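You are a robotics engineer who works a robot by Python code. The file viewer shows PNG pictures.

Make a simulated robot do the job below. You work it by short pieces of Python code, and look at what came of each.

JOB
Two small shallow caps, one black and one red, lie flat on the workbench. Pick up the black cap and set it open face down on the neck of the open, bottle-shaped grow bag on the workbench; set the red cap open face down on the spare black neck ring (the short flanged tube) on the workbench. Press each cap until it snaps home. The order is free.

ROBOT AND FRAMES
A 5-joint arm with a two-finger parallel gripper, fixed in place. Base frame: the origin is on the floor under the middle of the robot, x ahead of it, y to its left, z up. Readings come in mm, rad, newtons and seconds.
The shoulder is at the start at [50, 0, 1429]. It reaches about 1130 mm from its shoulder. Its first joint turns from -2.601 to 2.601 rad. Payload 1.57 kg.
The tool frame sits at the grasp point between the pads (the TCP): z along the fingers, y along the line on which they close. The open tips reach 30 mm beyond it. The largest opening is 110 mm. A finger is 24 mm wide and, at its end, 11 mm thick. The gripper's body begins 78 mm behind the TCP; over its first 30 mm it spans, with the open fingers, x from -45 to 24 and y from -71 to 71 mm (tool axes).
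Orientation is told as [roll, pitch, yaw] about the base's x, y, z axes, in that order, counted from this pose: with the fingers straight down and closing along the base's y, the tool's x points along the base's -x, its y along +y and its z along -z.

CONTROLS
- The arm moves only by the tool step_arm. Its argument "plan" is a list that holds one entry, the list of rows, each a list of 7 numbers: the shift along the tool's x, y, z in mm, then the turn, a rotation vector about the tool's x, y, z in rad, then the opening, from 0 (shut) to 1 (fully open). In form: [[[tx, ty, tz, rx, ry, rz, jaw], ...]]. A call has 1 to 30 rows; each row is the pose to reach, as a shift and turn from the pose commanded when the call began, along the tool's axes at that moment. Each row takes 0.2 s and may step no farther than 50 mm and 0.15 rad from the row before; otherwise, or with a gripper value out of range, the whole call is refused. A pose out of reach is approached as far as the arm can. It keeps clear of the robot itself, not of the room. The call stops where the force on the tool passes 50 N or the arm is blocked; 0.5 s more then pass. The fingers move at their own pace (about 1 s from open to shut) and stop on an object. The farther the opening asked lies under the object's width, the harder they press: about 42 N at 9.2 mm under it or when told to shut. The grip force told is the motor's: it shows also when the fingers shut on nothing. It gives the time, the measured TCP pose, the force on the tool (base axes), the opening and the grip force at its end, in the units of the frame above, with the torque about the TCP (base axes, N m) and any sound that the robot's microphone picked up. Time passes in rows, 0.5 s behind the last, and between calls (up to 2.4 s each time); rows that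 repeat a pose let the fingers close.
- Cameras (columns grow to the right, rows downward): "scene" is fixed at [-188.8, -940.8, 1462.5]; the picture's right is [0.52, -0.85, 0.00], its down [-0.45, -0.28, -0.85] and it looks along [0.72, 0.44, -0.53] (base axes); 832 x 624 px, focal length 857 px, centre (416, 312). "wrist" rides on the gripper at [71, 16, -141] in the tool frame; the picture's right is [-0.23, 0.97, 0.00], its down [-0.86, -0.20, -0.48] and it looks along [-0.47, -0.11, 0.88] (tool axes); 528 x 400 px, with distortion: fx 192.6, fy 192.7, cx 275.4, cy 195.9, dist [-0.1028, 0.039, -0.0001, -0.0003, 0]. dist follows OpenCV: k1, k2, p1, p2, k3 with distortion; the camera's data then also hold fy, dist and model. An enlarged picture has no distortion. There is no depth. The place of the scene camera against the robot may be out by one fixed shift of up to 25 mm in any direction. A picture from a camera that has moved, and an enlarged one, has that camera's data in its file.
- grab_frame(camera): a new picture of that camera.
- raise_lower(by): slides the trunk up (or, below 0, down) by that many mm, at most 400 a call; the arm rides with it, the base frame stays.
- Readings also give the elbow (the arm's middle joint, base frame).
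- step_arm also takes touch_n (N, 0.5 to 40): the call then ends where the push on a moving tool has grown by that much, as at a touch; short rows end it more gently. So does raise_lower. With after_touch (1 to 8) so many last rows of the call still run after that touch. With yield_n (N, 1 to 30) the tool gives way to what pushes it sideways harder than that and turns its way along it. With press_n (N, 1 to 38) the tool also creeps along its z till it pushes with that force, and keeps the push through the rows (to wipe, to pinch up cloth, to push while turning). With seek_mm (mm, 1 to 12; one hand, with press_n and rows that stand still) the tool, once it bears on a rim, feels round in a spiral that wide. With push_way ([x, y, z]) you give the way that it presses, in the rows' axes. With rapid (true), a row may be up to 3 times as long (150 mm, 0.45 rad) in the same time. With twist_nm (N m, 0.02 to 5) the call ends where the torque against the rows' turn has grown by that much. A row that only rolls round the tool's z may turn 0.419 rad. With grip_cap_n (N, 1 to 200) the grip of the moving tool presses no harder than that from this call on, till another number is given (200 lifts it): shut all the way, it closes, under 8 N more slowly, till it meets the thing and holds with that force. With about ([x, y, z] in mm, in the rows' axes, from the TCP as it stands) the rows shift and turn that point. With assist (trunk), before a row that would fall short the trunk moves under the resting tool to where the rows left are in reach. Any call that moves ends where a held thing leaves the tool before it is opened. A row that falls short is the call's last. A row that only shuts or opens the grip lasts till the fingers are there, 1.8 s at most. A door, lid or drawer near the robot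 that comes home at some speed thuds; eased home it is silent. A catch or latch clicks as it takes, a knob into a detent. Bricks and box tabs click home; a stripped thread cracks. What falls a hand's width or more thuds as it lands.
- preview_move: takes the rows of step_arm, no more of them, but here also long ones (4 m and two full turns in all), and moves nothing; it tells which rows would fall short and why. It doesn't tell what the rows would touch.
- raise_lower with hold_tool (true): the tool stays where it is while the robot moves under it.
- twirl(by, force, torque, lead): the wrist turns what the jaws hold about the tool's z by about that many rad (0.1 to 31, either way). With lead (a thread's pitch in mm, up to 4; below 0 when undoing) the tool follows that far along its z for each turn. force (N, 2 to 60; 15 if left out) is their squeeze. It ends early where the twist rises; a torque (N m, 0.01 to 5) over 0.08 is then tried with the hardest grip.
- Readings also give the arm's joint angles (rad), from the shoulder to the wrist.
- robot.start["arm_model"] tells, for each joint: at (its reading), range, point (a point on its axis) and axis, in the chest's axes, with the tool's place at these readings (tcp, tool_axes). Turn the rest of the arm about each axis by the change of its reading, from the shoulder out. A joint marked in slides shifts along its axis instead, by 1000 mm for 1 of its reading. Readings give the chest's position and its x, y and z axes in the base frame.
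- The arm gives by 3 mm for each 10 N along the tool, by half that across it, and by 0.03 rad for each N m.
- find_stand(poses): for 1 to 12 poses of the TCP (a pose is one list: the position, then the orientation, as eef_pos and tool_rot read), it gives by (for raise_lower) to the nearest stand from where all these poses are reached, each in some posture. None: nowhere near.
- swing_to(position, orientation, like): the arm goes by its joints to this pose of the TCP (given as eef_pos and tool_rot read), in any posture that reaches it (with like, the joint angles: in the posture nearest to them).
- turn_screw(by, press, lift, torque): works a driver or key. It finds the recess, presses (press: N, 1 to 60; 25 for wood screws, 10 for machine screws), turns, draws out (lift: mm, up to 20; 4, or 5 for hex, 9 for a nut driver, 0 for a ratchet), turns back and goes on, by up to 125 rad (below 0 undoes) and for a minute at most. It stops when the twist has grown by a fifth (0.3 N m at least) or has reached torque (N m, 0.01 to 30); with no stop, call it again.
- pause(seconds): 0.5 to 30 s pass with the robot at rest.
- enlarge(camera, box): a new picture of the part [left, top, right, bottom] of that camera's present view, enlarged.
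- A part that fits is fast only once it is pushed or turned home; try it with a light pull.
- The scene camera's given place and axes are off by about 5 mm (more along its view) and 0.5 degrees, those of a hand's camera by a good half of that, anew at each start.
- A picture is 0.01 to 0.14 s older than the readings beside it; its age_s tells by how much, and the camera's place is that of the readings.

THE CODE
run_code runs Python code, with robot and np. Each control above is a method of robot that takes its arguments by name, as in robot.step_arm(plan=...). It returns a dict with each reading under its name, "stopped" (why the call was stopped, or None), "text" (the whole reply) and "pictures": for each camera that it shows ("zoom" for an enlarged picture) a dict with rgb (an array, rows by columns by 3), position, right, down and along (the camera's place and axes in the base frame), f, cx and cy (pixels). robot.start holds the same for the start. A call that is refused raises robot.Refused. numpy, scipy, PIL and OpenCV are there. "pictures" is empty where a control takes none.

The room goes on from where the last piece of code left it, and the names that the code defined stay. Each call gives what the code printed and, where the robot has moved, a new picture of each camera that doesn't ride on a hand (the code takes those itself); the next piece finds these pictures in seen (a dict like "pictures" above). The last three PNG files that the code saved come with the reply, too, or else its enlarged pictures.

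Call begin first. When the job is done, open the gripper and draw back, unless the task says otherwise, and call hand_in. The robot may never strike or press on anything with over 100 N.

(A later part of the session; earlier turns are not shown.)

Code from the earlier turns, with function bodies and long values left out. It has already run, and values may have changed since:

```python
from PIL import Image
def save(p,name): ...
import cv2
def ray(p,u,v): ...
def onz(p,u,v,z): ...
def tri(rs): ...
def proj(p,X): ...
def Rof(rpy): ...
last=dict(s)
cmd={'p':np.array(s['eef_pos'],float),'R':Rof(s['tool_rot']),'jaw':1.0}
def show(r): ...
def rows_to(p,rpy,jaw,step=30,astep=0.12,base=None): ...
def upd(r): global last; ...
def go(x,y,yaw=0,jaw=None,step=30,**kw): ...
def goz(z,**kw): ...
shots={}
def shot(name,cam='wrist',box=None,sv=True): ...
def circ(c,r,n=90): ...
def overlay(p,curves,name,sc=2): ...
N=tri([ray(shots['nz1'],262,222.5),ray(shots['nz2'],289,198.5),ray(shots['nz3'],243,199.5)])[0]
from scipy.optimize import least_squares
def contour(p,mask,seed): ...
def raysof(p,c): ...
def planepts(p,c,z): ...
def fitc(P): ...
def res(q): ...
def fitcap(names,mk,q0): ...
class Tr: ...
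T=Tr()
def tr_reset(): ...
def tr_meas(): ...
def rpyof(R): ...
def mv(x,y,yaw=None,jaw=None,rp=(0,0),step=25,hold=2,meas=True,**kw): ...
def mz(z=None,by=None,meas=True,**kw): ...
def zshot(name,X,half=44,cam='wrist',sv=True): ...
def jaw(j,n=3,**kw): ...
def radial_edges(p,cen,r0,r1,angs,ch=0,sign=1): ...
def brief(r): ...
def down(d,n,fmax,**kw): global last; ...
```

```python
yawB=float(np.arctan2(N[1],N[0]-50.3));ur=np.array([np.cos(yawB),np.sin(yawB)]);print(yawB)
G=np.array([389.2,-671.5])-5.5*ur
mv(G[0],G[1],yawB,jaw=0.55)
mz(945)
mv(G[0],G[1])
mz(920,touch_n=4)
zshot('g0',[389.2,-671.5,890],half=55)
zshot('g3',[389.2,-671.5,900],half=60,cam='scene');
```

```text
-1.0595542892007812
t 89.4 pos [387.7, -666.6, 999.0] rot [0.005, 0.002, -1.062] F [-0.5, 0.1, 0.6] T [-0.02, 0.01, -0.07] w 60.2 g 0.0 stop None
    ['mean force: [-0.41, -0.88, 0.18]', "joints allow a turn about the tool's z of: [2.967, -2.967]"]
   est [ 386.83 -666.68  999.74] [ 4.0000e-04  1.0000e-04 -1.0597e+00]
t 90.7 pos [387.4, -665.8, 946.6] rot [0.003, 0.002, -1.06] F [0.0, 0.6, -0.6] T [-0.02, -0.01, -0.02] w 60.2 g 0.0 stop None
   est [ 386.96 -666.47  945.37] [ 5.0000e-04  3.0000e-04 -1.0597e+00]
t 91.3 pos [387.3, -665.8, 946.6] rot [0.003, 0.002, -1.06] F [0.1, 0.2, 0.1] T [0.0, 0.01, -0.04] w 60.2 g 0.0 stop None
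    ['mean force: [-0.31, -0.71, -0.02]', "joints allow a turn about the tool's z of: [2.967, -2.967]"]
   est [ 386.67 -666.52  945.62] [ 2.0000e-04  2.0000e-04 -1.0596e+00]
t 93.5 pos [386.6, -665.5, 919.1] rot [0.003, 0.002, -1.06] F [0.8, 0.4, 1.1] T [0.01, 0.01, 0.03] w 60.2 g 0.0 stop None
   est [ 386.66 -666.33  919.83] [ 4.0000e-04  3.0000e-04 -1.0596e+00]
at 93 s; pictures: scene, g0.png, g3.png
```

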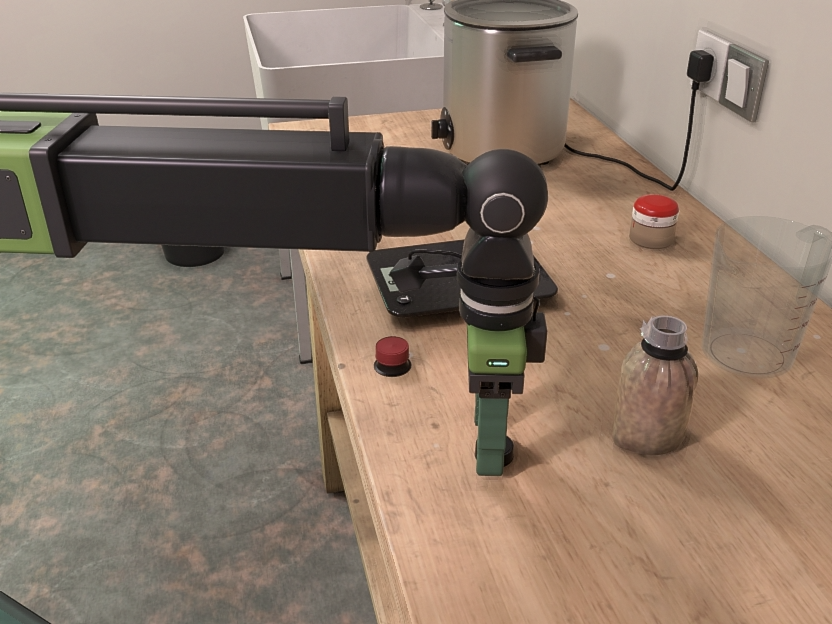

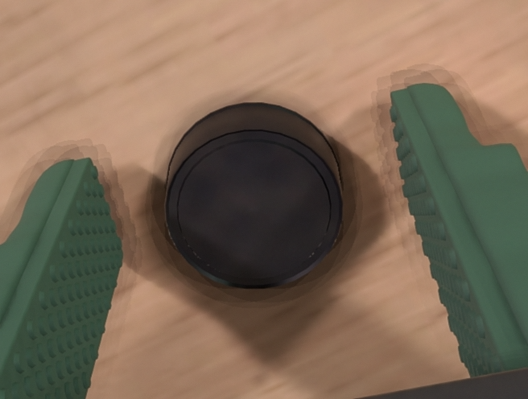

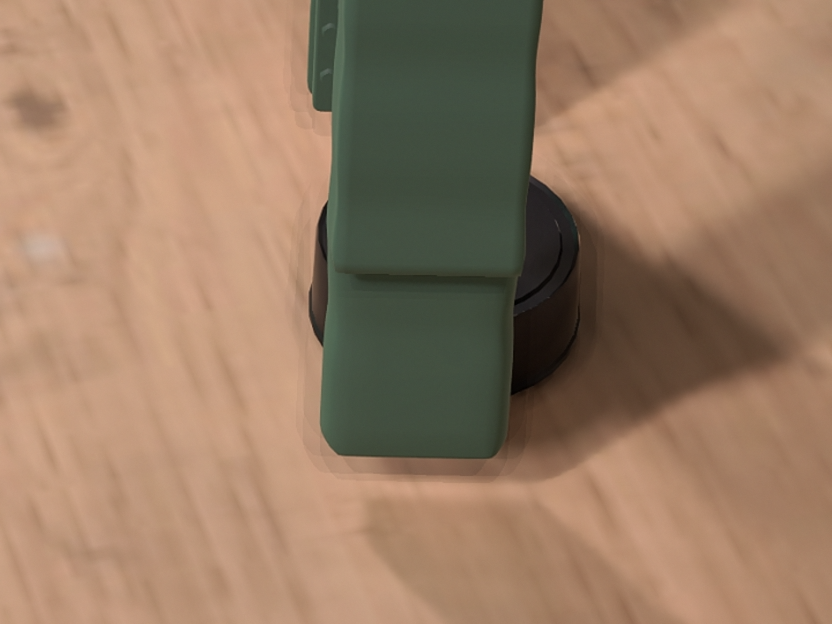

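```python
mz(912.3,touch_n=4)
jaw(0.40,2)
jaw(0.0,5,grip_cap_n=20)
jaw(0.0,3,grip_cap_n=200)
zg=T.p[2]
zshot('k0',[389.2,-671.5,890],half=44)
mz(1075)
zshot('k1',np.r_[T.p[:2]+5.5*ur,T.p[2]-25],half=44)
zshot('k2',T.p-[0,0,25],half=60,cam='scene');
```

```text
t 94.6 pos [387.4, -665.5, 912.0] rot [0.003, 0.002, -1.06] F [-0.4, -0.2, 0.0] T [0.0, 0.0, 0.03] w 60.2 g 0.0 stop None
   est [ 386.79 -666.19  912.25] [ 6.0000e-04  4.0000e-04 -1.0596e+00]
t 95.3 pos [387.5, -665.4, 912.1] rot [-0.004, -0.001, -1.06] F [0.1, -0.1, -0.2] T [0.0, 0.03, 0.0] w 44.4 g 0.0 stop None
    ['mean force: [-0.15, 0.25, 0.2]', "joints allow a turn about the tool's z of: [2.967, -2.967]"]
t 96.9 pos [387.7, -665.4, 912.1] rot [-0.004, -0.001, -1.06] F [-0.6, 1.2, 0.8] T [0.07, 0.02, -0.01] w 35.6 g 20.6 stop None
    ['mean force: [0.01, -0.03, -0.03]', "joints allow a turn about the tool's z of: [2.967, -2.967]"]
t 97.6 pos [387.5, -665.4, 912.1] rot [-0.004, -0.001, -1.06] F [-0.2, -0.2, 0.5] T [-0.01, 0.0, 0.02] w 35.4 g 40.9 stop None
    ['mean force: [-0.08, -0.08, 0.09]', "joints allow a turn about the tool's z of: [2.967, -2.967]"]
t 100.0 pos [386.6, -665.3, 1075.0] rot [-0.003, -0.001, -1.06] F [-0.6, 0.0, -0.1] T [0.01, -0.02, -0.02] w 35.4 g 40.5 stop None
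   est [ 386.75 -666.04 1075.  ] [ 4.0000e-04  3.0000e-04 -1.0597e+00]
at 100 s; pictures: scene, k0.png, k1.png, k2.png
```

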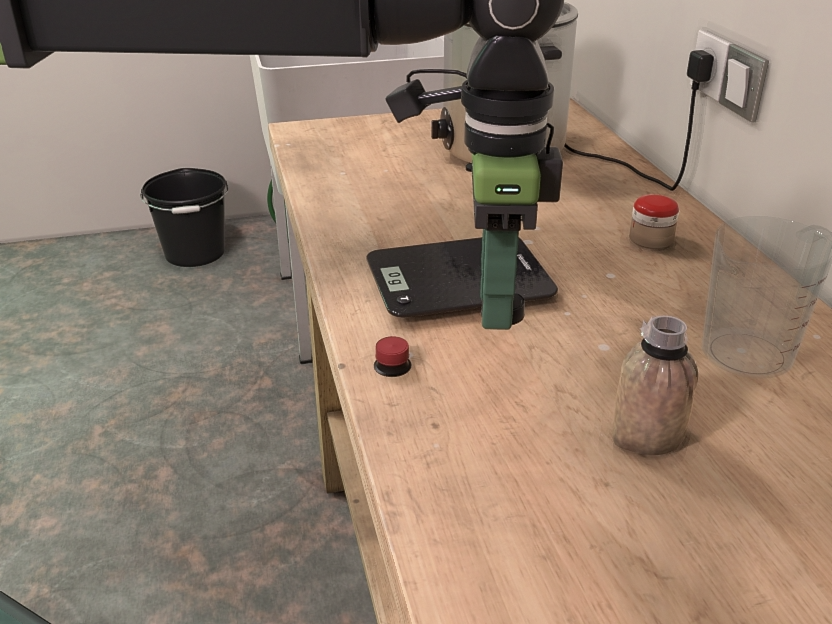

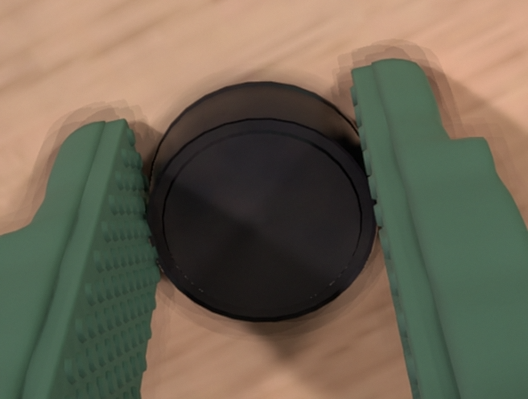

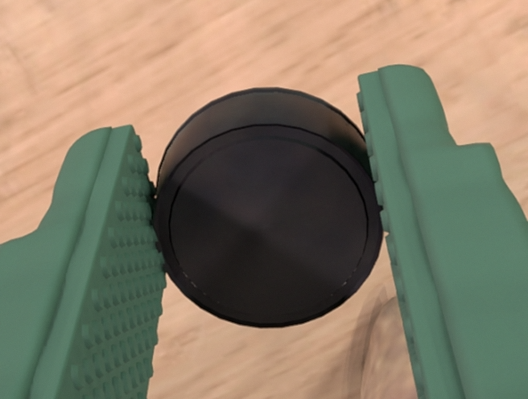

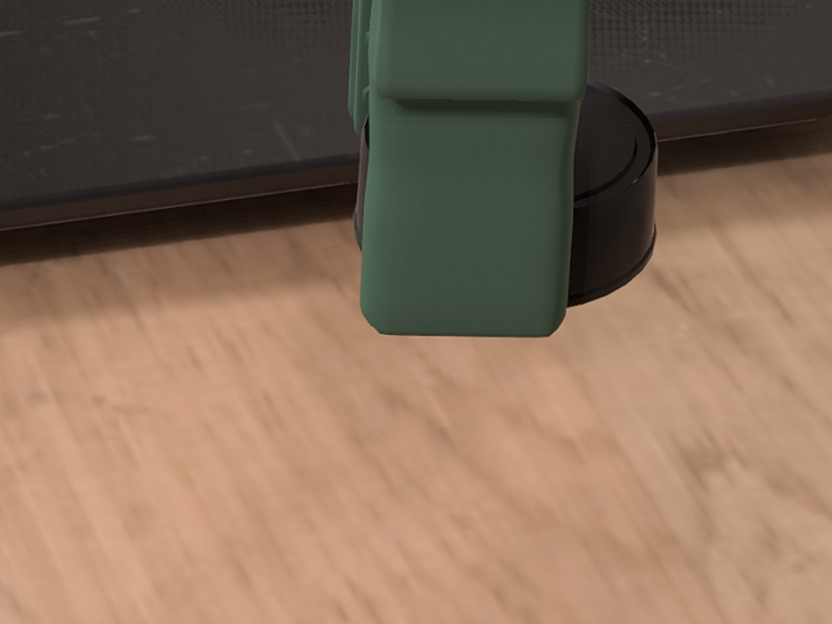

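```python
def intool(p,X): return Rof(p['rot']).T@(np.array(X)-p['tcp'])
def capfit(p,cu,cl,angsU,angsL,ch=0):
    eu=radial_edges(p,cu,100,122,angsU,ch); el=radial_edges(p,cl,100,125,angsL,ch)
    z=p['tcp'][2]
    a=fitc(planepts(p,eu,z-32));b=fitc(planepts(p,el,z-18))
    print('bottom',intool(p,[a[0],a[1],z-32]).round(2),round(a[2],2),'top',intool(p,[b[0],b[1],z-18]).round(2),round(b[2],2))
capfit(shots['k1'],(268,198),(269,220),np.arange(45,160,3),np.arange(215,345,3))
capfit(shots['k0'],(260,192),(261,214),np.arange(45,160,3),np.arange(215,345,3))
print('red');capfit(shots['g2'],(265,194),(265,222),np.arange(45,160,3),np.arange(220,340,3),1)
tg=N[:2]-5.9*ur
print(robot.preview_move(plan=[rows_to([*tg,T.p[2]],[0,0,yawB],0,base=(T.p,T.R))])['text'])
mv(tg[0],tg[1],step=15)
print(last['joint angles'])
mz(1058)
zshot('m1',np.r_[N[:2],1020],half=44)
zshot('m2',np.r_[N[:2],1015],half=60,cam='scene');
```

```text
bottom [-8.53 -0.34 32.01] 18.61 top [-8.24 -0.3  18.01] 17.79
bottom [-8.16 -2.1  32.02] 18.58 top [-8.15 -2.11 18.02] 17.8
red
bottom [-1.32 -0.78 32.  ] 18.64 top [-1.21 -0.77 18.  ] 17.71
every row is in reach
t 102.6 pos [489.1, -783.8, 1074.8] rot [-0.006, -0.005, -1.061] F [0.2, -0.3, 0.1] T [0.03, -0.01, -0.03] w 35.4 g 40.9 stop None
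    ['out of reach, approached as far as the arm can: row 11 (row 11: joint 2 at its end (1 is at the shoulder); short by 4.0 mm and 0.0 rad)', "joints allow a turn about the tool's z of: [2.967, -2.967]"]
   est [ 490.51 -785.1  1074.95] [-5.0000e-04 -4.0000e-04 -1.0597e+00]
[1.058, 0.0, 0.0, 0.377, -0.005, -1.567, 0.002]
t 103.4 pos [488.5, -782.5, 1058.0] rot [-0.004, -0.007, -1.061] F [0.2, 0.0, 0.3] T [0.01, 0.0, -0.02] w 35.4 g 40.5 stop None
   est [ 490.08 -784.54 1058.  ] [-7.0000e-04 -9.0000e-04 -1.0598e+00]
at 103 s; pictures: scene, m1.png, m2.png
```

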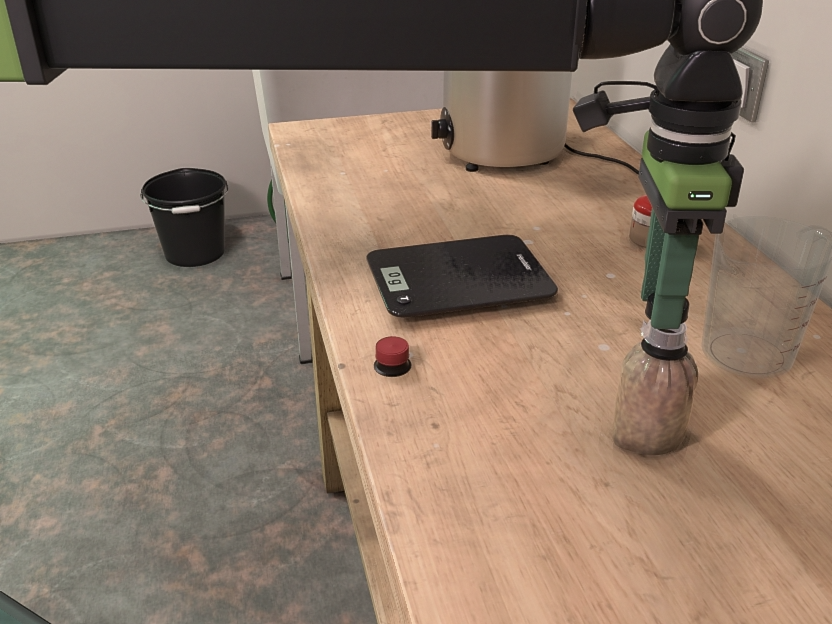

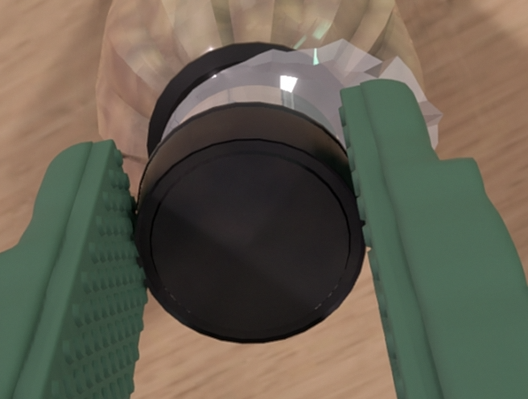

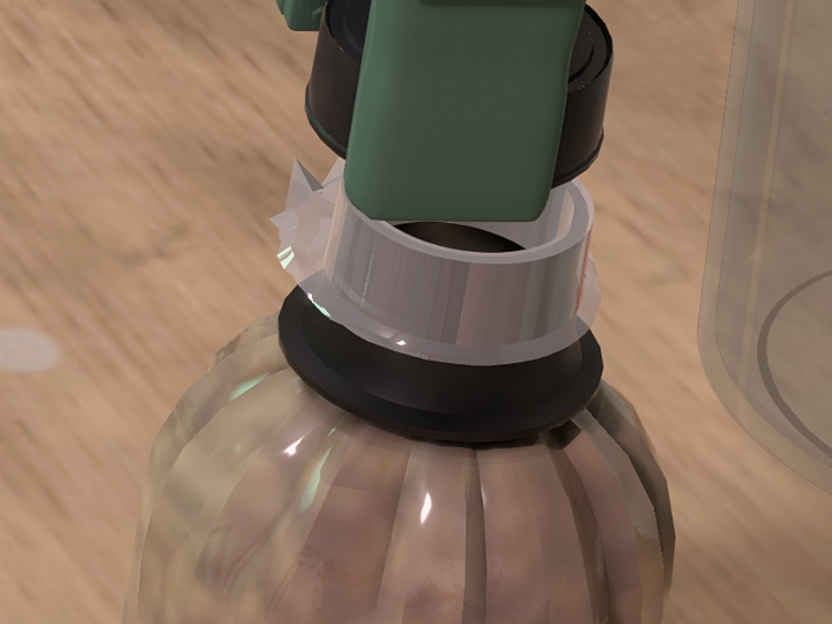

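```python
print(robot.preview_move(plan=[[[0,0,0,0,0,0,0]]])['text'])
print(robot.preview_move(plan=[[[-3,0,0,0,-0.015,0,0]]])['text'])
print(last['text'])
# neck flange geometry from the earlier wrist views
for n,cen,angs in [('nz1',(268,185),np.arange(40,180,3)),('nz2',(289,158),np.arange(85,195,3)),('nz3',(251,168),np.arange(-10,140,3))]:
    p=shots[n];e=radial_edges(p,cen,78,100,angs)
    for zf in (987,992): print(n,zf,np.round(fitc(planepts(p,e,zf)),2))
p=shots['m1'];e=radial_edges(p,(263,152),100,122,np.arange(78,175,3))
for zf in (987,992): print('m1',zf,np.round(fitc(planepts(p,e,zf)),2))
Rm=Rof(p['rot']);print('cap',p['tcp']+Rm@np.array([-8.4,-0.4,32]))
im=np.ascontiguousarray(p['rgb']).copy()
for u,v in e: cv2.circle(im,(int(u),int(v)),1,(0,255,0),-1)
Image.fromarray(im).save('o1.png')
```

```text
every row is in reach
every row is in reach
clock: 103.4
eef_pos: [488.5, -782.5, 1058.0]
tool_rot: [-0.004, -0.007, -1.061]
ft_force: [0.2, 0.0, 0.3]
wrist_torque: [0.01, 0.0, -0.02]
width: 35.4
gripper_force: 40.5
joint angles: [1.059, 0.0, 0.0, 0.375, -0.003, -1.566, 0.002]
elbow: [438.9, -696.1, 1295.0]
trunk travel left (down, up): [-791.0, 179.0]
chest position: [-0.7, 0.5, 1296.1]
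chest axes: [[1.0, 0.0, 0.0001], [0.0, 1.0, 0.0001], [-0.0001, -0.0001, 1.0]]
nz1 987 [ 496.86 -792.08   21.23]
nz1 992 [ 495.47 -791.37   20.81]
nz2 987 [ 494.8  -793.51   21.35]
nz2 992 [ 494.49 -791.62   20.93]
nz3 987 [ 494.98 -788.46   21.26]
nz3 992 [ 494.07 -789.28   20.84]
m1 987 [ 493.96 -794.5    21.31]
m1 992 [ 493.35 -792.57   20.8 ]
cap [ 492.24754137 -790.28487538 1026.06143947]
at 103 s; pictures: scene, o1.png
```

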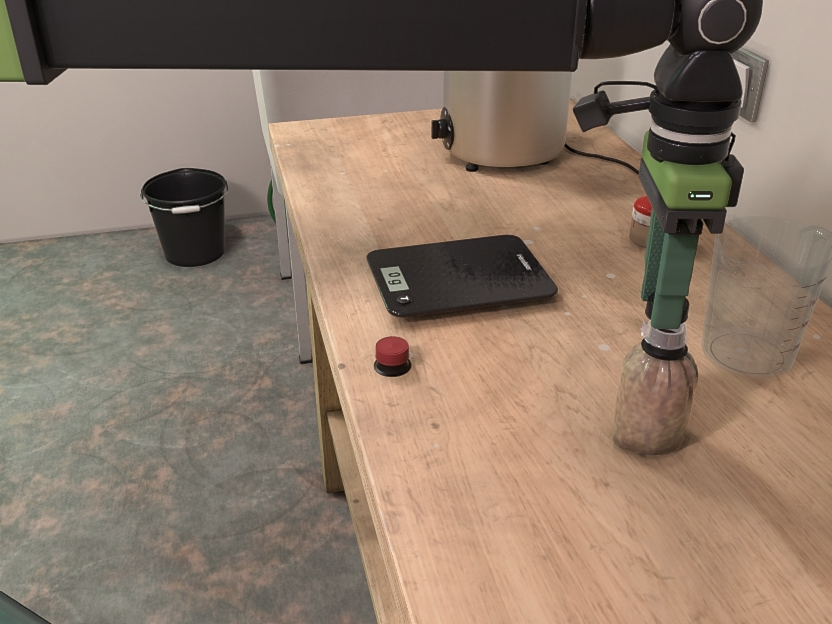

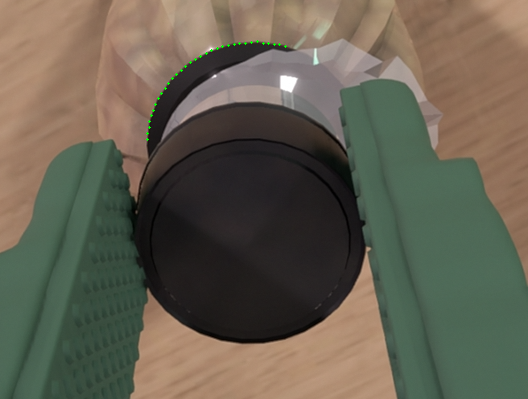

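```python
def rel(dx=0,dy=0,rx=0,ry=0,rz=0,n=2):
    rows=[[dx*k/n,dy*k/n,0,rx*k/n,ry*k/n,rz*k/n,cmd['jaw']] for k in range(1,n+1)]
    r=upd(robot.step_arm(plan=[rows+[rows[-1]]*3]));print(r['joint angles']);return r
def check(zf=988):
    p=shot('m1','wrist',[220,146,308,213]) if False else zshot('m1',np.r_[N[:2],1020],half=44)
    cen=proj(p,[494,-792,zf])[0];rad=p['f']*21/np.dot(np.array([494,-792,zf])-p['position'],p['along'])
    e=radial_edges(p,cen,rad-14,rad+12,np.arange(82,170,3))
    P=planepts(p,e,zf)[:,:2]
    f=least_squares(lambda c:np.linalg.norm(P-c,axis=1)-21.2,[494,-792],loss='soft_l1',f_scale=.1)
    Rm=Rof(p['rot']);c=p['tcp']+Rm@np.array([-8.4,-0.4,32]);d=f.x-c[:2]
    print('flange',f.x.round(2),np.std(f.fun).round(2),'cap',c.round(2),'need radial',round(d@ur,2),'tool y',round(d@Rm[:2,1],2))
    zshot('m2',np.r_[N[:2],1018],half=60,cam='scene')
rel(dx=-3.05,dy=-0.3,ry=-0.017)
check()
```

```text
t 104.5 pos [489.5, -786.3, 1059.2] rot [-0.003, -0.025, -1.061] F [-0.2, -0.2, 0.4] T [-0.01, 0.0, 0.0] w 35.4 g 40.5 stop None
    ['mean force: [-0.19, -0.15, 0.21]', "joints allow a turn about the tool's z of: [2.967, -2.967]"]
[1.059, 0.0, 0.0, 0.375, -0.003, -1.546, 0.002]
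flange [ 494.21 -793.99] 0.06 cap [ 493.56 -794.57 1027.42] need radial -0.19 tool y 0.85
at 105 s; pictures: scene, m1.png, m2.png
```

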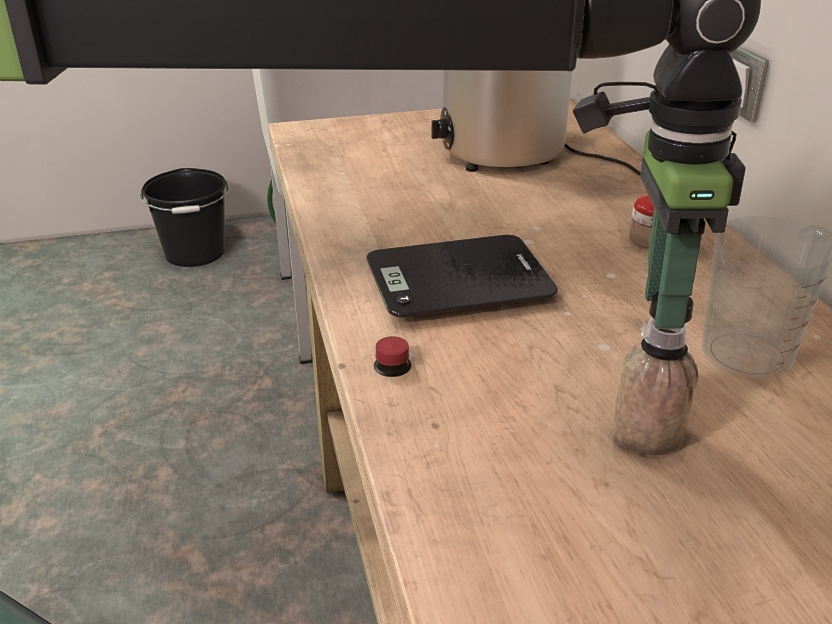

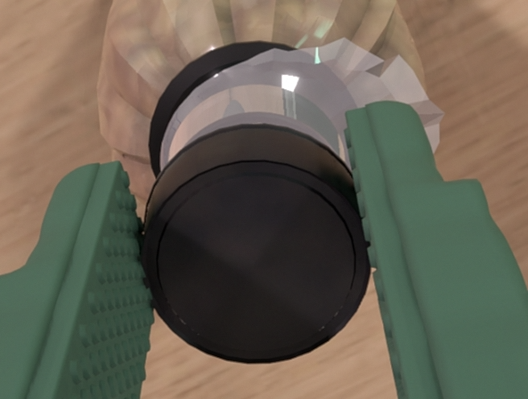

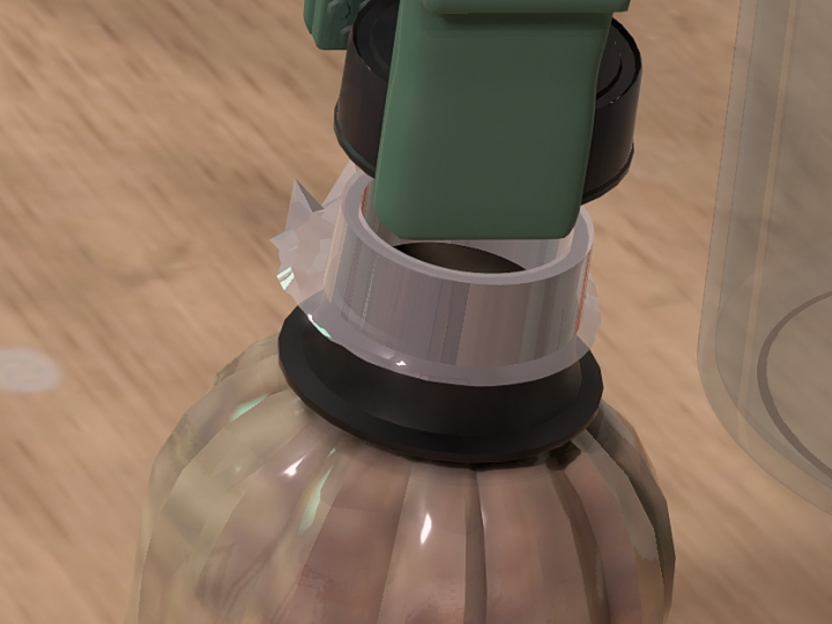

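```python
rel(dx=0.35,dy=0.7,ry=0.0015)
T.p[2]=1058.2
down(10,1,3,touch_n=4)
check()
```

```text
t 105.6 pos [490.7, -785.8, 1057.4] rot [-0.003, -0.025, -1.061] F [-1.1, -0.1, -1.5] T [0.0, -0.03, -0.01] w 35.4 g 40.9 stop None
    ['mean force: [-0.26, 0.26, -0.18]', "joints allow a turn about the tool's z of: [2.967, -2.967]"]
[1.058, 0.0, 0.0, 0.375, -0.003, -1.546, 0.002]
z* 1048.2 pos [491.3, -785.1, 1047.0] F [0.3, -0.3, -0.3] T [0.0, -0.02, 0.0] w 35.4 []
flange [ 494.61 -794.3 ] 0.06 cap [ 495.36 -793.37 1015.22] need radial 0.45 tool y -1.1
at 107 s; pictures: scene, m1.png, m2.png
```

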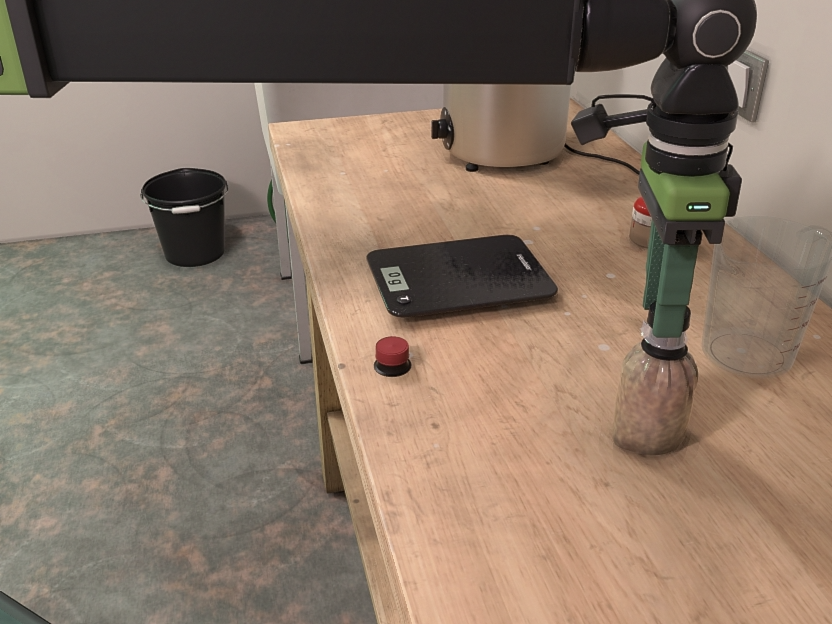

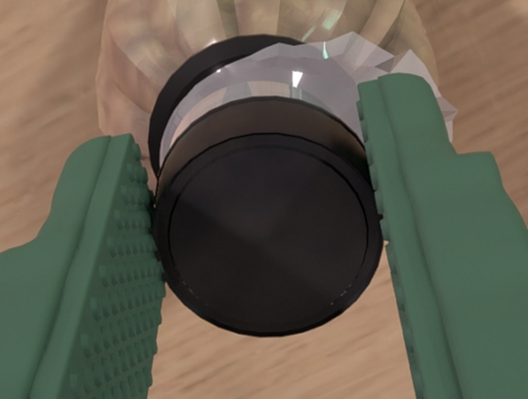

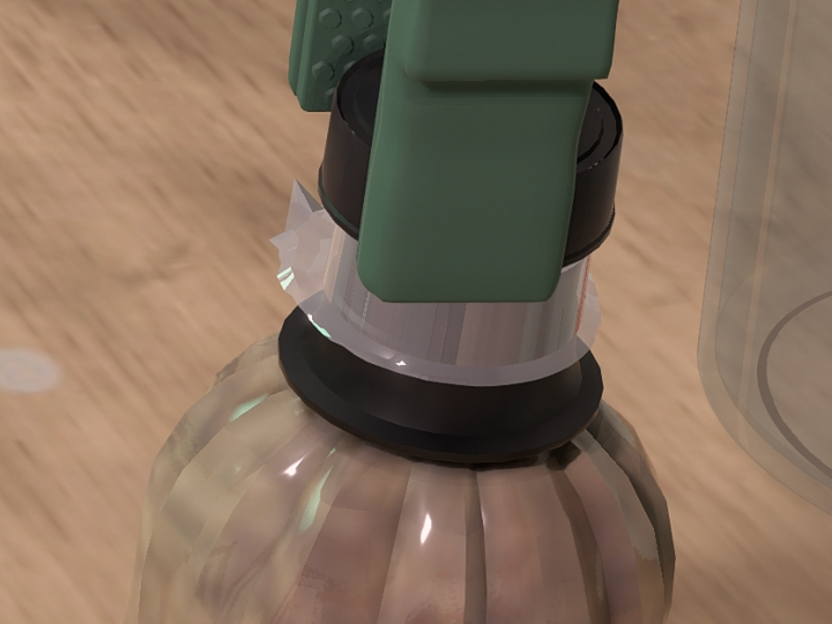

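```python
def check2(new=True,zf=988):
    p=zshot('m1',np.r_[N[:2],1020],half=44) if new else shots['m1']
    cen=proj(p,[494,-793,zf])[0];rad=p['f']*21/np.dot(np.array([494,-793,zf])-p['position'],p['along'])
    e=radial_edges(p,cen,rad-14,rad+14,np.arange(82,175,3))
    zt=p['position'][2]-141
    zf2=zf+(zt-T.p[2])
    P=planepts(p,e,zf2)[:,:2]
    f=least_squares(lambda c:np.linalg.norm(P-c,axis=1)-21.2,[494,-792],loss='soft_l1',f_scale=.1)
    cc=proj(p,np.r_[p['tcp'][:2]+8.4*ur,zt-18])[0]
    el=radial_edges(p,cc,98,130,np.arange(215,335,3))
    P2=planepts(p,el,zt-18)[:,:2]
    f2=least_squares(lambda c:np.linalg.norm(P2-c,axis=1)-17.8,[494,-792],loss='soft_l1',f_scale=.1)
    d=f.x-(f2.x+ur*0.025*14); ty=np.array([-ur[1],ur[0]])
    print('flange',f.x.round(2),np.std(f.fun).round(2),'captop',f2.x.round(2),np.std(f2.fun).round(2),'need radial',round(d@ur,2),'tool y',round(d@ty,2))
    overlay(p,[circ([*f.x,zf2],21.2),circ([*f2.x,zt-18],17.8)],'o1.png')
check2(False)
```

```text
flange [ 494.55 -795.08] 0.07 captop [ 495.43 -793.65] 0.05 need radial 0.46 tool y -1.47
at 107 s; pictures: o1.png
```

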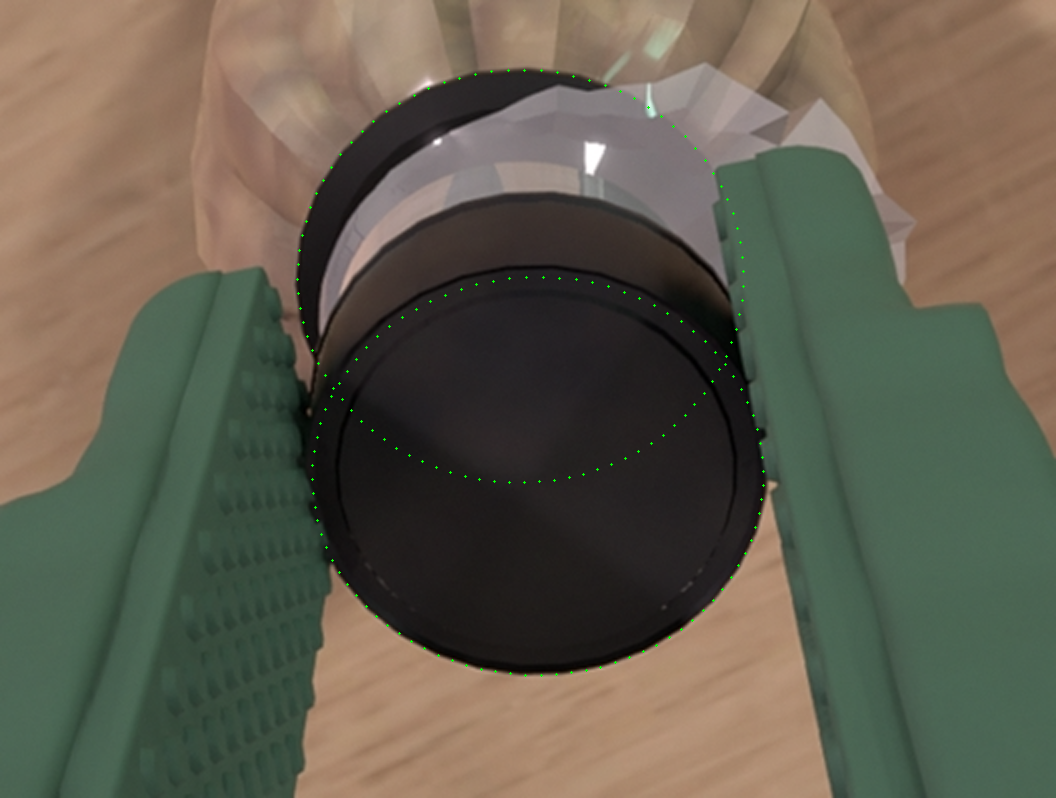

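```python
rel(dx=-0.4,dy=-1.2,ry=-0.001)
check2()
zshot('m2',np.r_[N[:2],1018],half=60,cam='scene');
```

```text
t 107.9 pos [489.6, -785.3, 1048.6] rot [-0.003, -0.025, -1.061] F [0.1, 0.0, 0.0] T [-0.01, -0.02, -0.02] w 35.4 g 40.9 stop None
    ['mean force: [0.32, -0.23, -0.25]', "joints allow a turn about the tool's z of: [2.967, -2.967]"]
[1.059, 0.0, 0.0, 0.374, -0.003, -1.546, 0.0]
flange [ 495.02 -794.49] 0.06 captop [ 493.95 -794.53] 0.05 need radial 0.13 tool y 0.96
at 108 s; pictures: scene, m1.png, o1.png, m2.png
```

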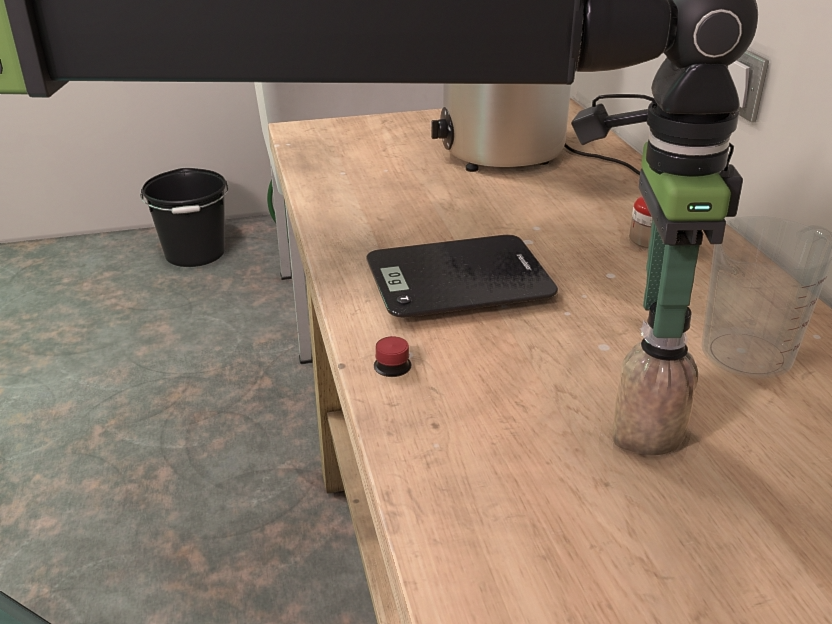

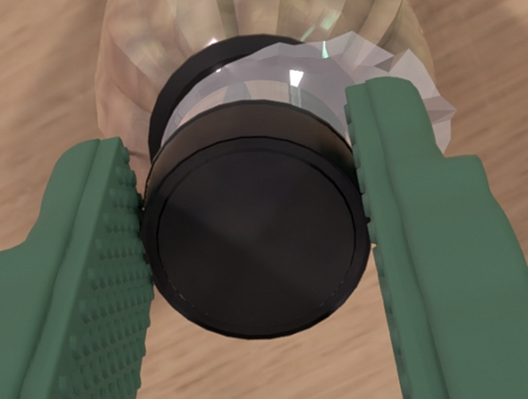

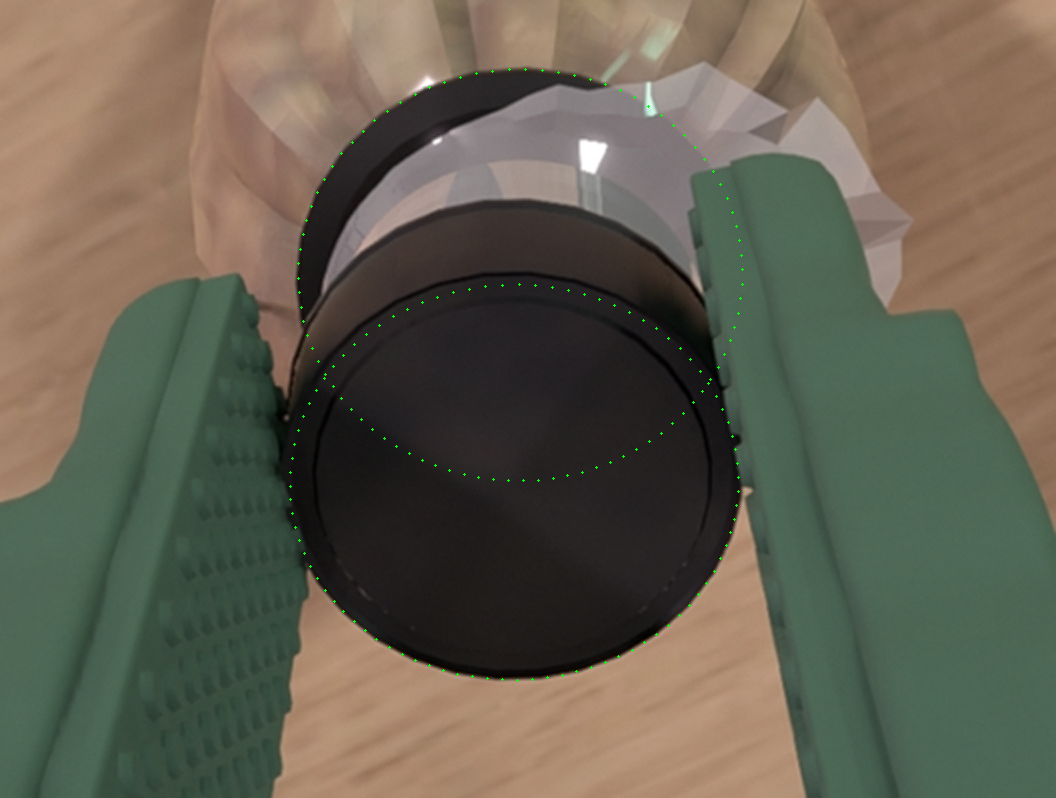

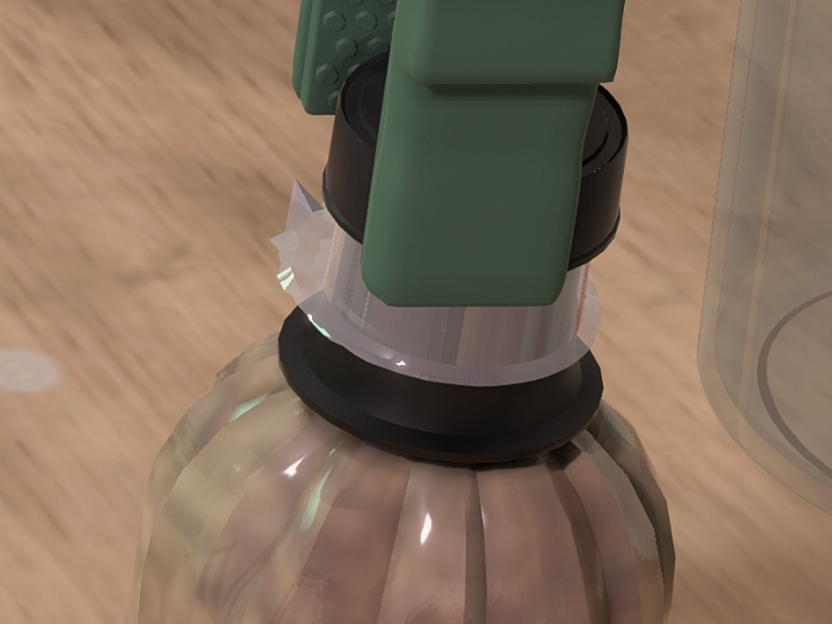

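```python
rel(dy=0.4)
check2()
down(1.0,20,3,touch_n=4)
zshot('m1',np.r_[N[:2],1010],half=44)
zshot('m2',np.r_[N[:2],1018],half=60,cam='scene');
```

```text
t 109.0 pos [489.5, -785.2, 1047.7] rot [-0.003, -0.025, -1.061] F [0.5, 0.0, 0.5] T [-0.01, -0.02, 0.01] w 35.4 g 40.5 stop None
    ['mean force: [-0.08, 0.02, 0.32]', "joints allow a turn about the tool's z of: [2.967, -2.967]"]
[1.059, 0.0, 0.0, 0.374, -0.003, -1.546, 0.002]
flange [ 494.49 -794.35] 0.06 captop [ 494.17 -793.85] 0.04 need radial 0.25 tool y 0.03
z* 1047.2 pos [489.7, -785.6, 1046.9] F [-0.3, 0.1, 0.1] T [-0.01, -0.02, 0.0] w 35.4 []
z* 1046.2 pos [490.3, -786.0, 1047.4] F [-0.4, -0.3, -0.3] T [0.02, -0.02, 0.01] w 35.4 []
z* 1045.2 pos [490.4, -785.3, 1044.4] F [0.6, -0.2, -0.1] T [-0.03, 0.0, -0.02] w 35.4 []
z* 1044.2 pos [490.5, -785.7, 1043.7] F [0.8, 0.0, -0.2] T [0.0, -0.03, 0.01] w 35.4 []
z* 1043.2 pos [490.9, -784.3, 1042.8] F [1.3, -0.2, -0.8] T [-0.01, -0.01, 0.02] w 35.4 []
z* 1042.2 pos [489.3, -784.8, 1042.2] F [-0.3, 0.5, -0.4] T [0.01, 0.01, 0.01] w 35.4 []
z* 1041.2 pos [490.2, -784.9, 1041.0] F [0.4, 0.4, 0.2] T [0.02, 0.01, -0.01] w 35.5 []
z* 1040.2 pos [490.2, -784.9, 1041.0] F [0.7, -1.5, -0.2] T [0.06, 0.0, 0.03] w 35.5 []
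z* 1039.2 pos [489.1, -785.0, 1040.7] F [0.5, 0.3, -0.5] T [0.02, -0.01, -0.02] w 35.5 []
z* 1038.2 pos [488.6, -784.8, 1038.8] F [0.1, 0.0, 0.2] T [0.05, 0.0, 0.01] w 35.5 []
z* 1037.2 pos [489.3, -784.1, 1037.5] F [-0.4, -0.3, 0.6] T [0.01, 0.0, 0.01] w 35.5 []
z* 1036.2 pos [489.2, -785.1, 1035.3] F [1.1, 0.4, -0.5] T [-0.01, -0.01, 0.01] w 35.5 []
z* 1035.2 pos [490.3, -784.2, 1034.2] F [0.2, -1.3, 0.5] T [-0.02, 0.01, 0.01] w 35.5 []
z* 1034.2 pos [490.1, -784.1, 1034.1] F [0.1, -1.6, 7.1] T [0.04, 0.04, -0.05] w 35.5 ['heard: snap', 'stopped: the force on the tool changed by as much as was asked; the commanded pose is now the measured one']
at 118 s; pictures: scene, o1.png, m1.png, m2.png
```

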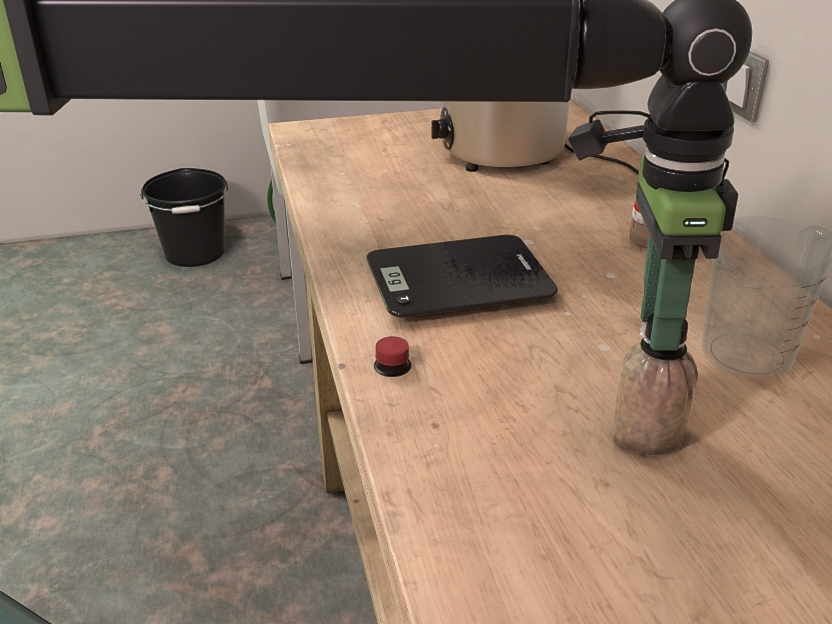

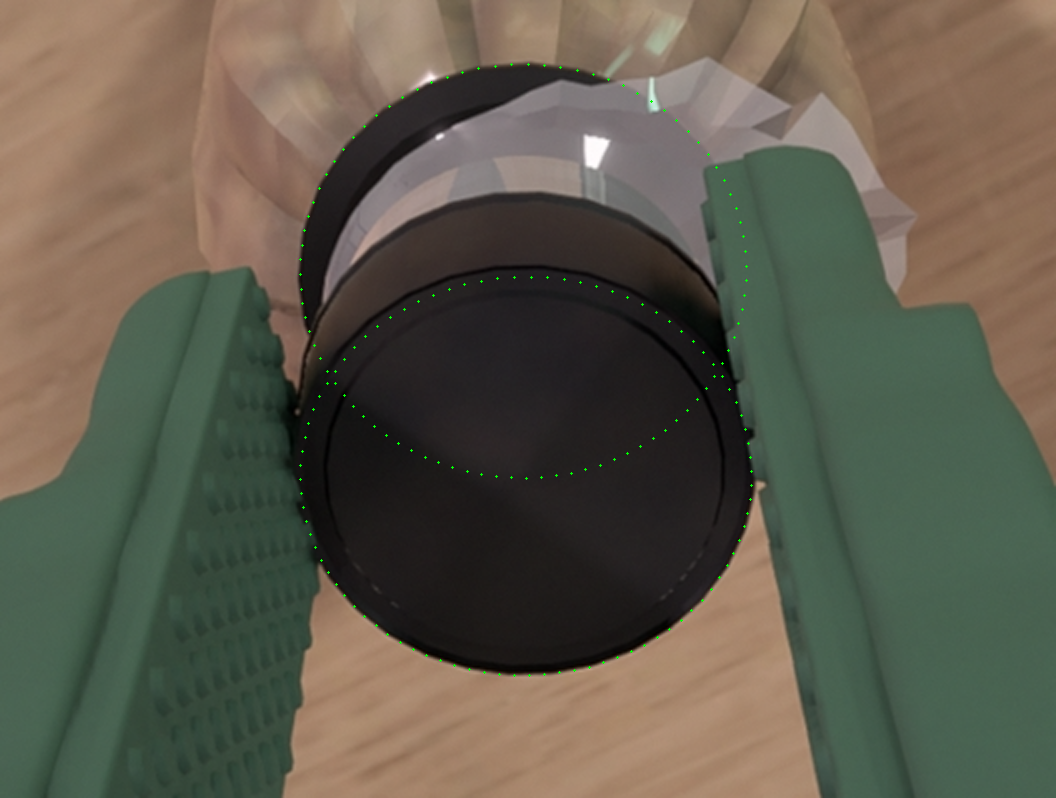

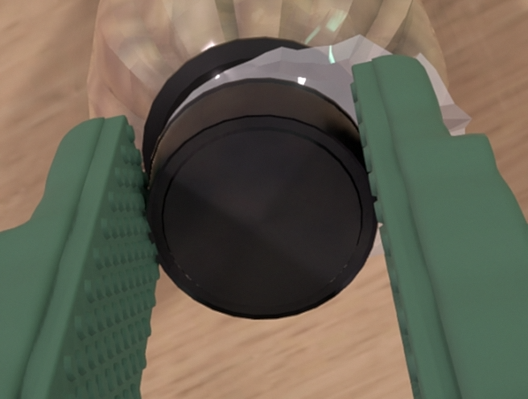

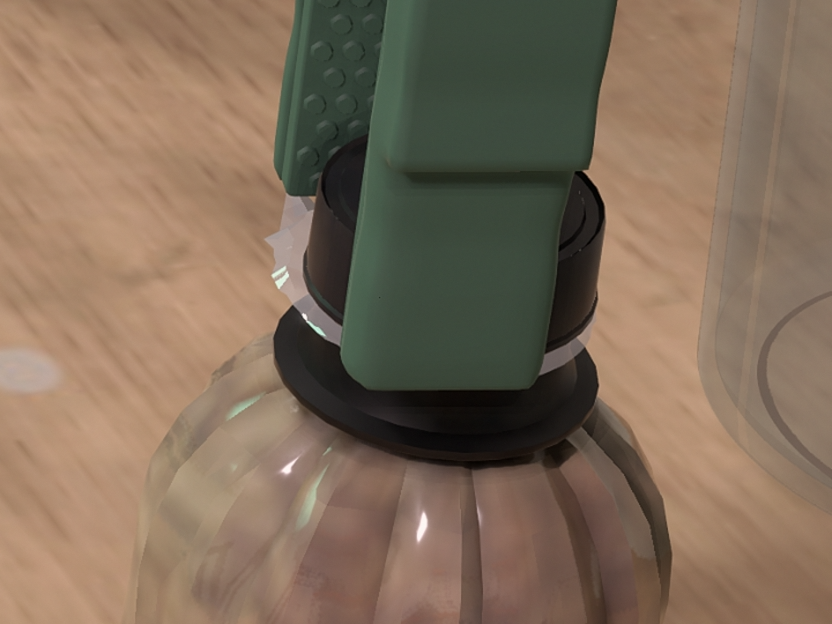

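```python
T.p[2]=1034.3
down(0.5,5,14)
zshot('m2',np.r_[N[:2],1018],half=60,cam='scene')
r=robot.raise_lower(by=4.0,touch_n=30);last=r;T.p[2]+=4;brief(r)
r=robot.pause(seconds=1.0);last=r;brief(r)
zshot('m3',np.r_[N[:2],1018],half=60,cam='scene');
```

```text
z* 1033.8 pos [489.8, -783.8, 1034.2] F [1.6, -2.1, 11.1] T [-0.04, -0.01, 0.01] w 35.5 []
z* 1033.3 pos [489.9, -783.9, 1034.2] F [2.0, -2.9, 14.1] T [-0.06, -0.06, -0.07] w 35.5 []
z* 1037.3 pos [491.3, -785.4, 1036.7] F [0.5, 0.1, -2.0] T [0.0, 0.0, 0.0] w 35.5 []
z* 1037.3 pos [491.1, -785.3, 1036.9] F [0.6, -0.5, -3.1] T [0.05, 0.01, 0.01] w 35.5 ['mean force: [0.0, -0.04, -2.34]']
at 121 s; pictures: scene, m2.png, m3.png
```

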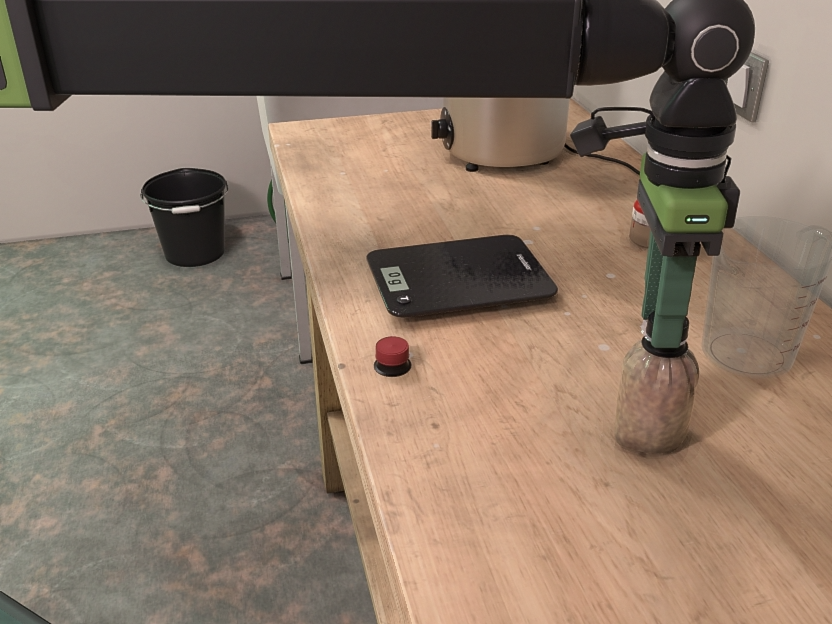

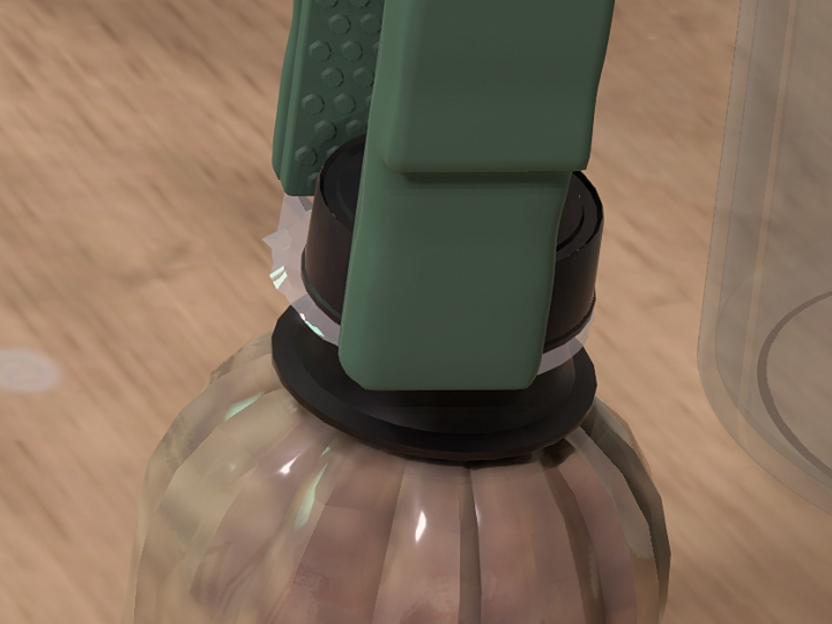

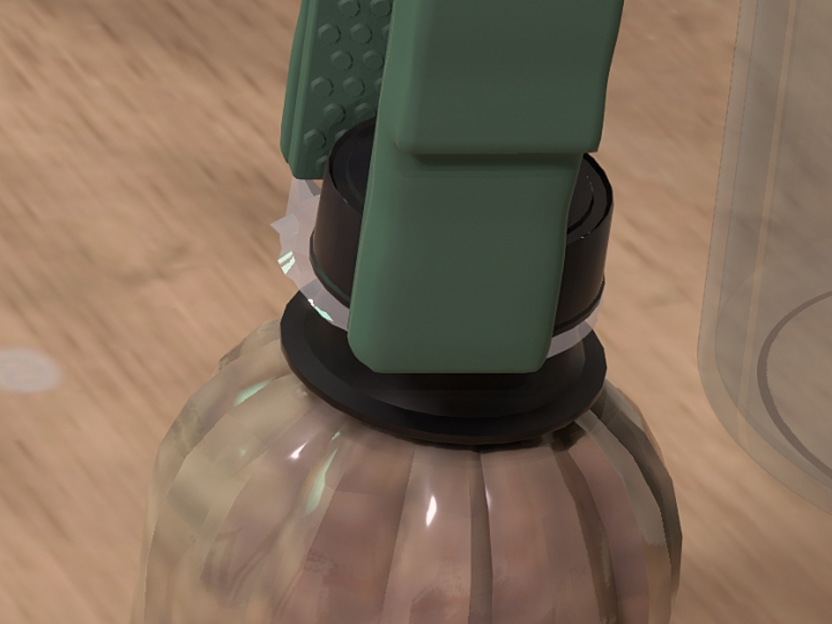

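```python
down(0.5,10,1.0)
jaw(0.45,3)
jaw(0.7,3)
tr_reset()
mz(1130)
tr_reset()
mv(330,-560,-0.6,jaw=1.0)
mz(1190)
shot('f1','scene',[590,290,740,470])
shot('f2','scene',[332,310,452,400]);
```

```text
z* 1036.8 pos [491.2, -785.3, 1036.9] F [0.8, 0.1, -3.1] T [0.04, 0.04, 0.0] w 35.5 []
z* 1036.3 pos [491.8, -784.2, 1036.2] F [1.0, -0.6, -2.5] T [0.02, 0.03, 0.01] w 35.5 []
z* 1035.8 pos [491.8, -784.2, 1036.3] F [0.7, -0.4, -2.3] T [0.0, -0.03, -0.01] w 35.5 []
z* 1035.3 pos [491.1, -785.5, 1035.6] F [0.3, 0.0, -1.9] T [0.01, -0.02, -0.02] w 35.5 []
z* 1034.8 pos [491.1, -785.6, 1035.6] F [0.7, -0.5, -1.5] T [0.04, 0.02, 0.0] w 35.5 []
z* 1034.3 pos [490.9, -785.2, 1035.6] F [2.3, -1.8, 12.7] T [-0.03, 0.01, 0.01] w 35.5 []
t 126.1 pos [491.1, -785.1, 1034.3] rot [-0.001, -0.026, -1.062] F [0.1, -0.5, 0.3] T [-0.01, 0.04, 0.02] w 49.5 g 0.0 stop None
    ['mean force: [0.43, -0.42, 3.34]', "joints allow a turn about the tool's z of: [2.967, -2.967]"]
t 127.3 pos [491.0, -785.2, 1034.2] rot [-0.001, -0.026, -1.062] F [0.7, 0.0, -0.3] T [0.04, 0.02, -0.01] w 77.3 g 0.2 stop None
    ['mean force: [0.1, 0.02, 0.08]', "joints allow a turn about the tool's z of: [2.967, -2.967]"]
t 128.8 pos [490.4, -785.8, 1130.1] rot [-0.001, -0.026, -1.062] F [0.6, -0.5, 0.4] T [0.02, 0.02, 0.03] w 77.3 g 0.1 stop None
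   est [ 490.66 -785.54 1130.06] [-1.000e-03 -2.600e-02 -1.062e+00]
t 132.0 pos [330.1, -559.9, 1130.4] rot [0.0, -0.002, -0.6] F [-0.6, -0.1, -0.5] T [0.0, 0.02, -0.02] w 109.9 g 0.0 stop None
    ['mean force: [-0.78, 0.03, -0.11]', "joints allow a turn about the tool's z of: [3.491, -2.443]"]
   est [ 330.06 -559.94 1130.29] [ 0.    -0.001 -0.6  ]
t 133.3 pos [329.4, -560.3, 1188.4] rot [0.0, -0.002, -0.6] F [0.1, 0.3, 0.1] T [-0.01, 0.03, -0.03] w 109.9 g 0.0 stop None
   est [ 329.8  -560.08 1189.37] [-0.     -0.0013 -0.6   ]
at 133 s; pictures: scene, f1.png, f2.png
```

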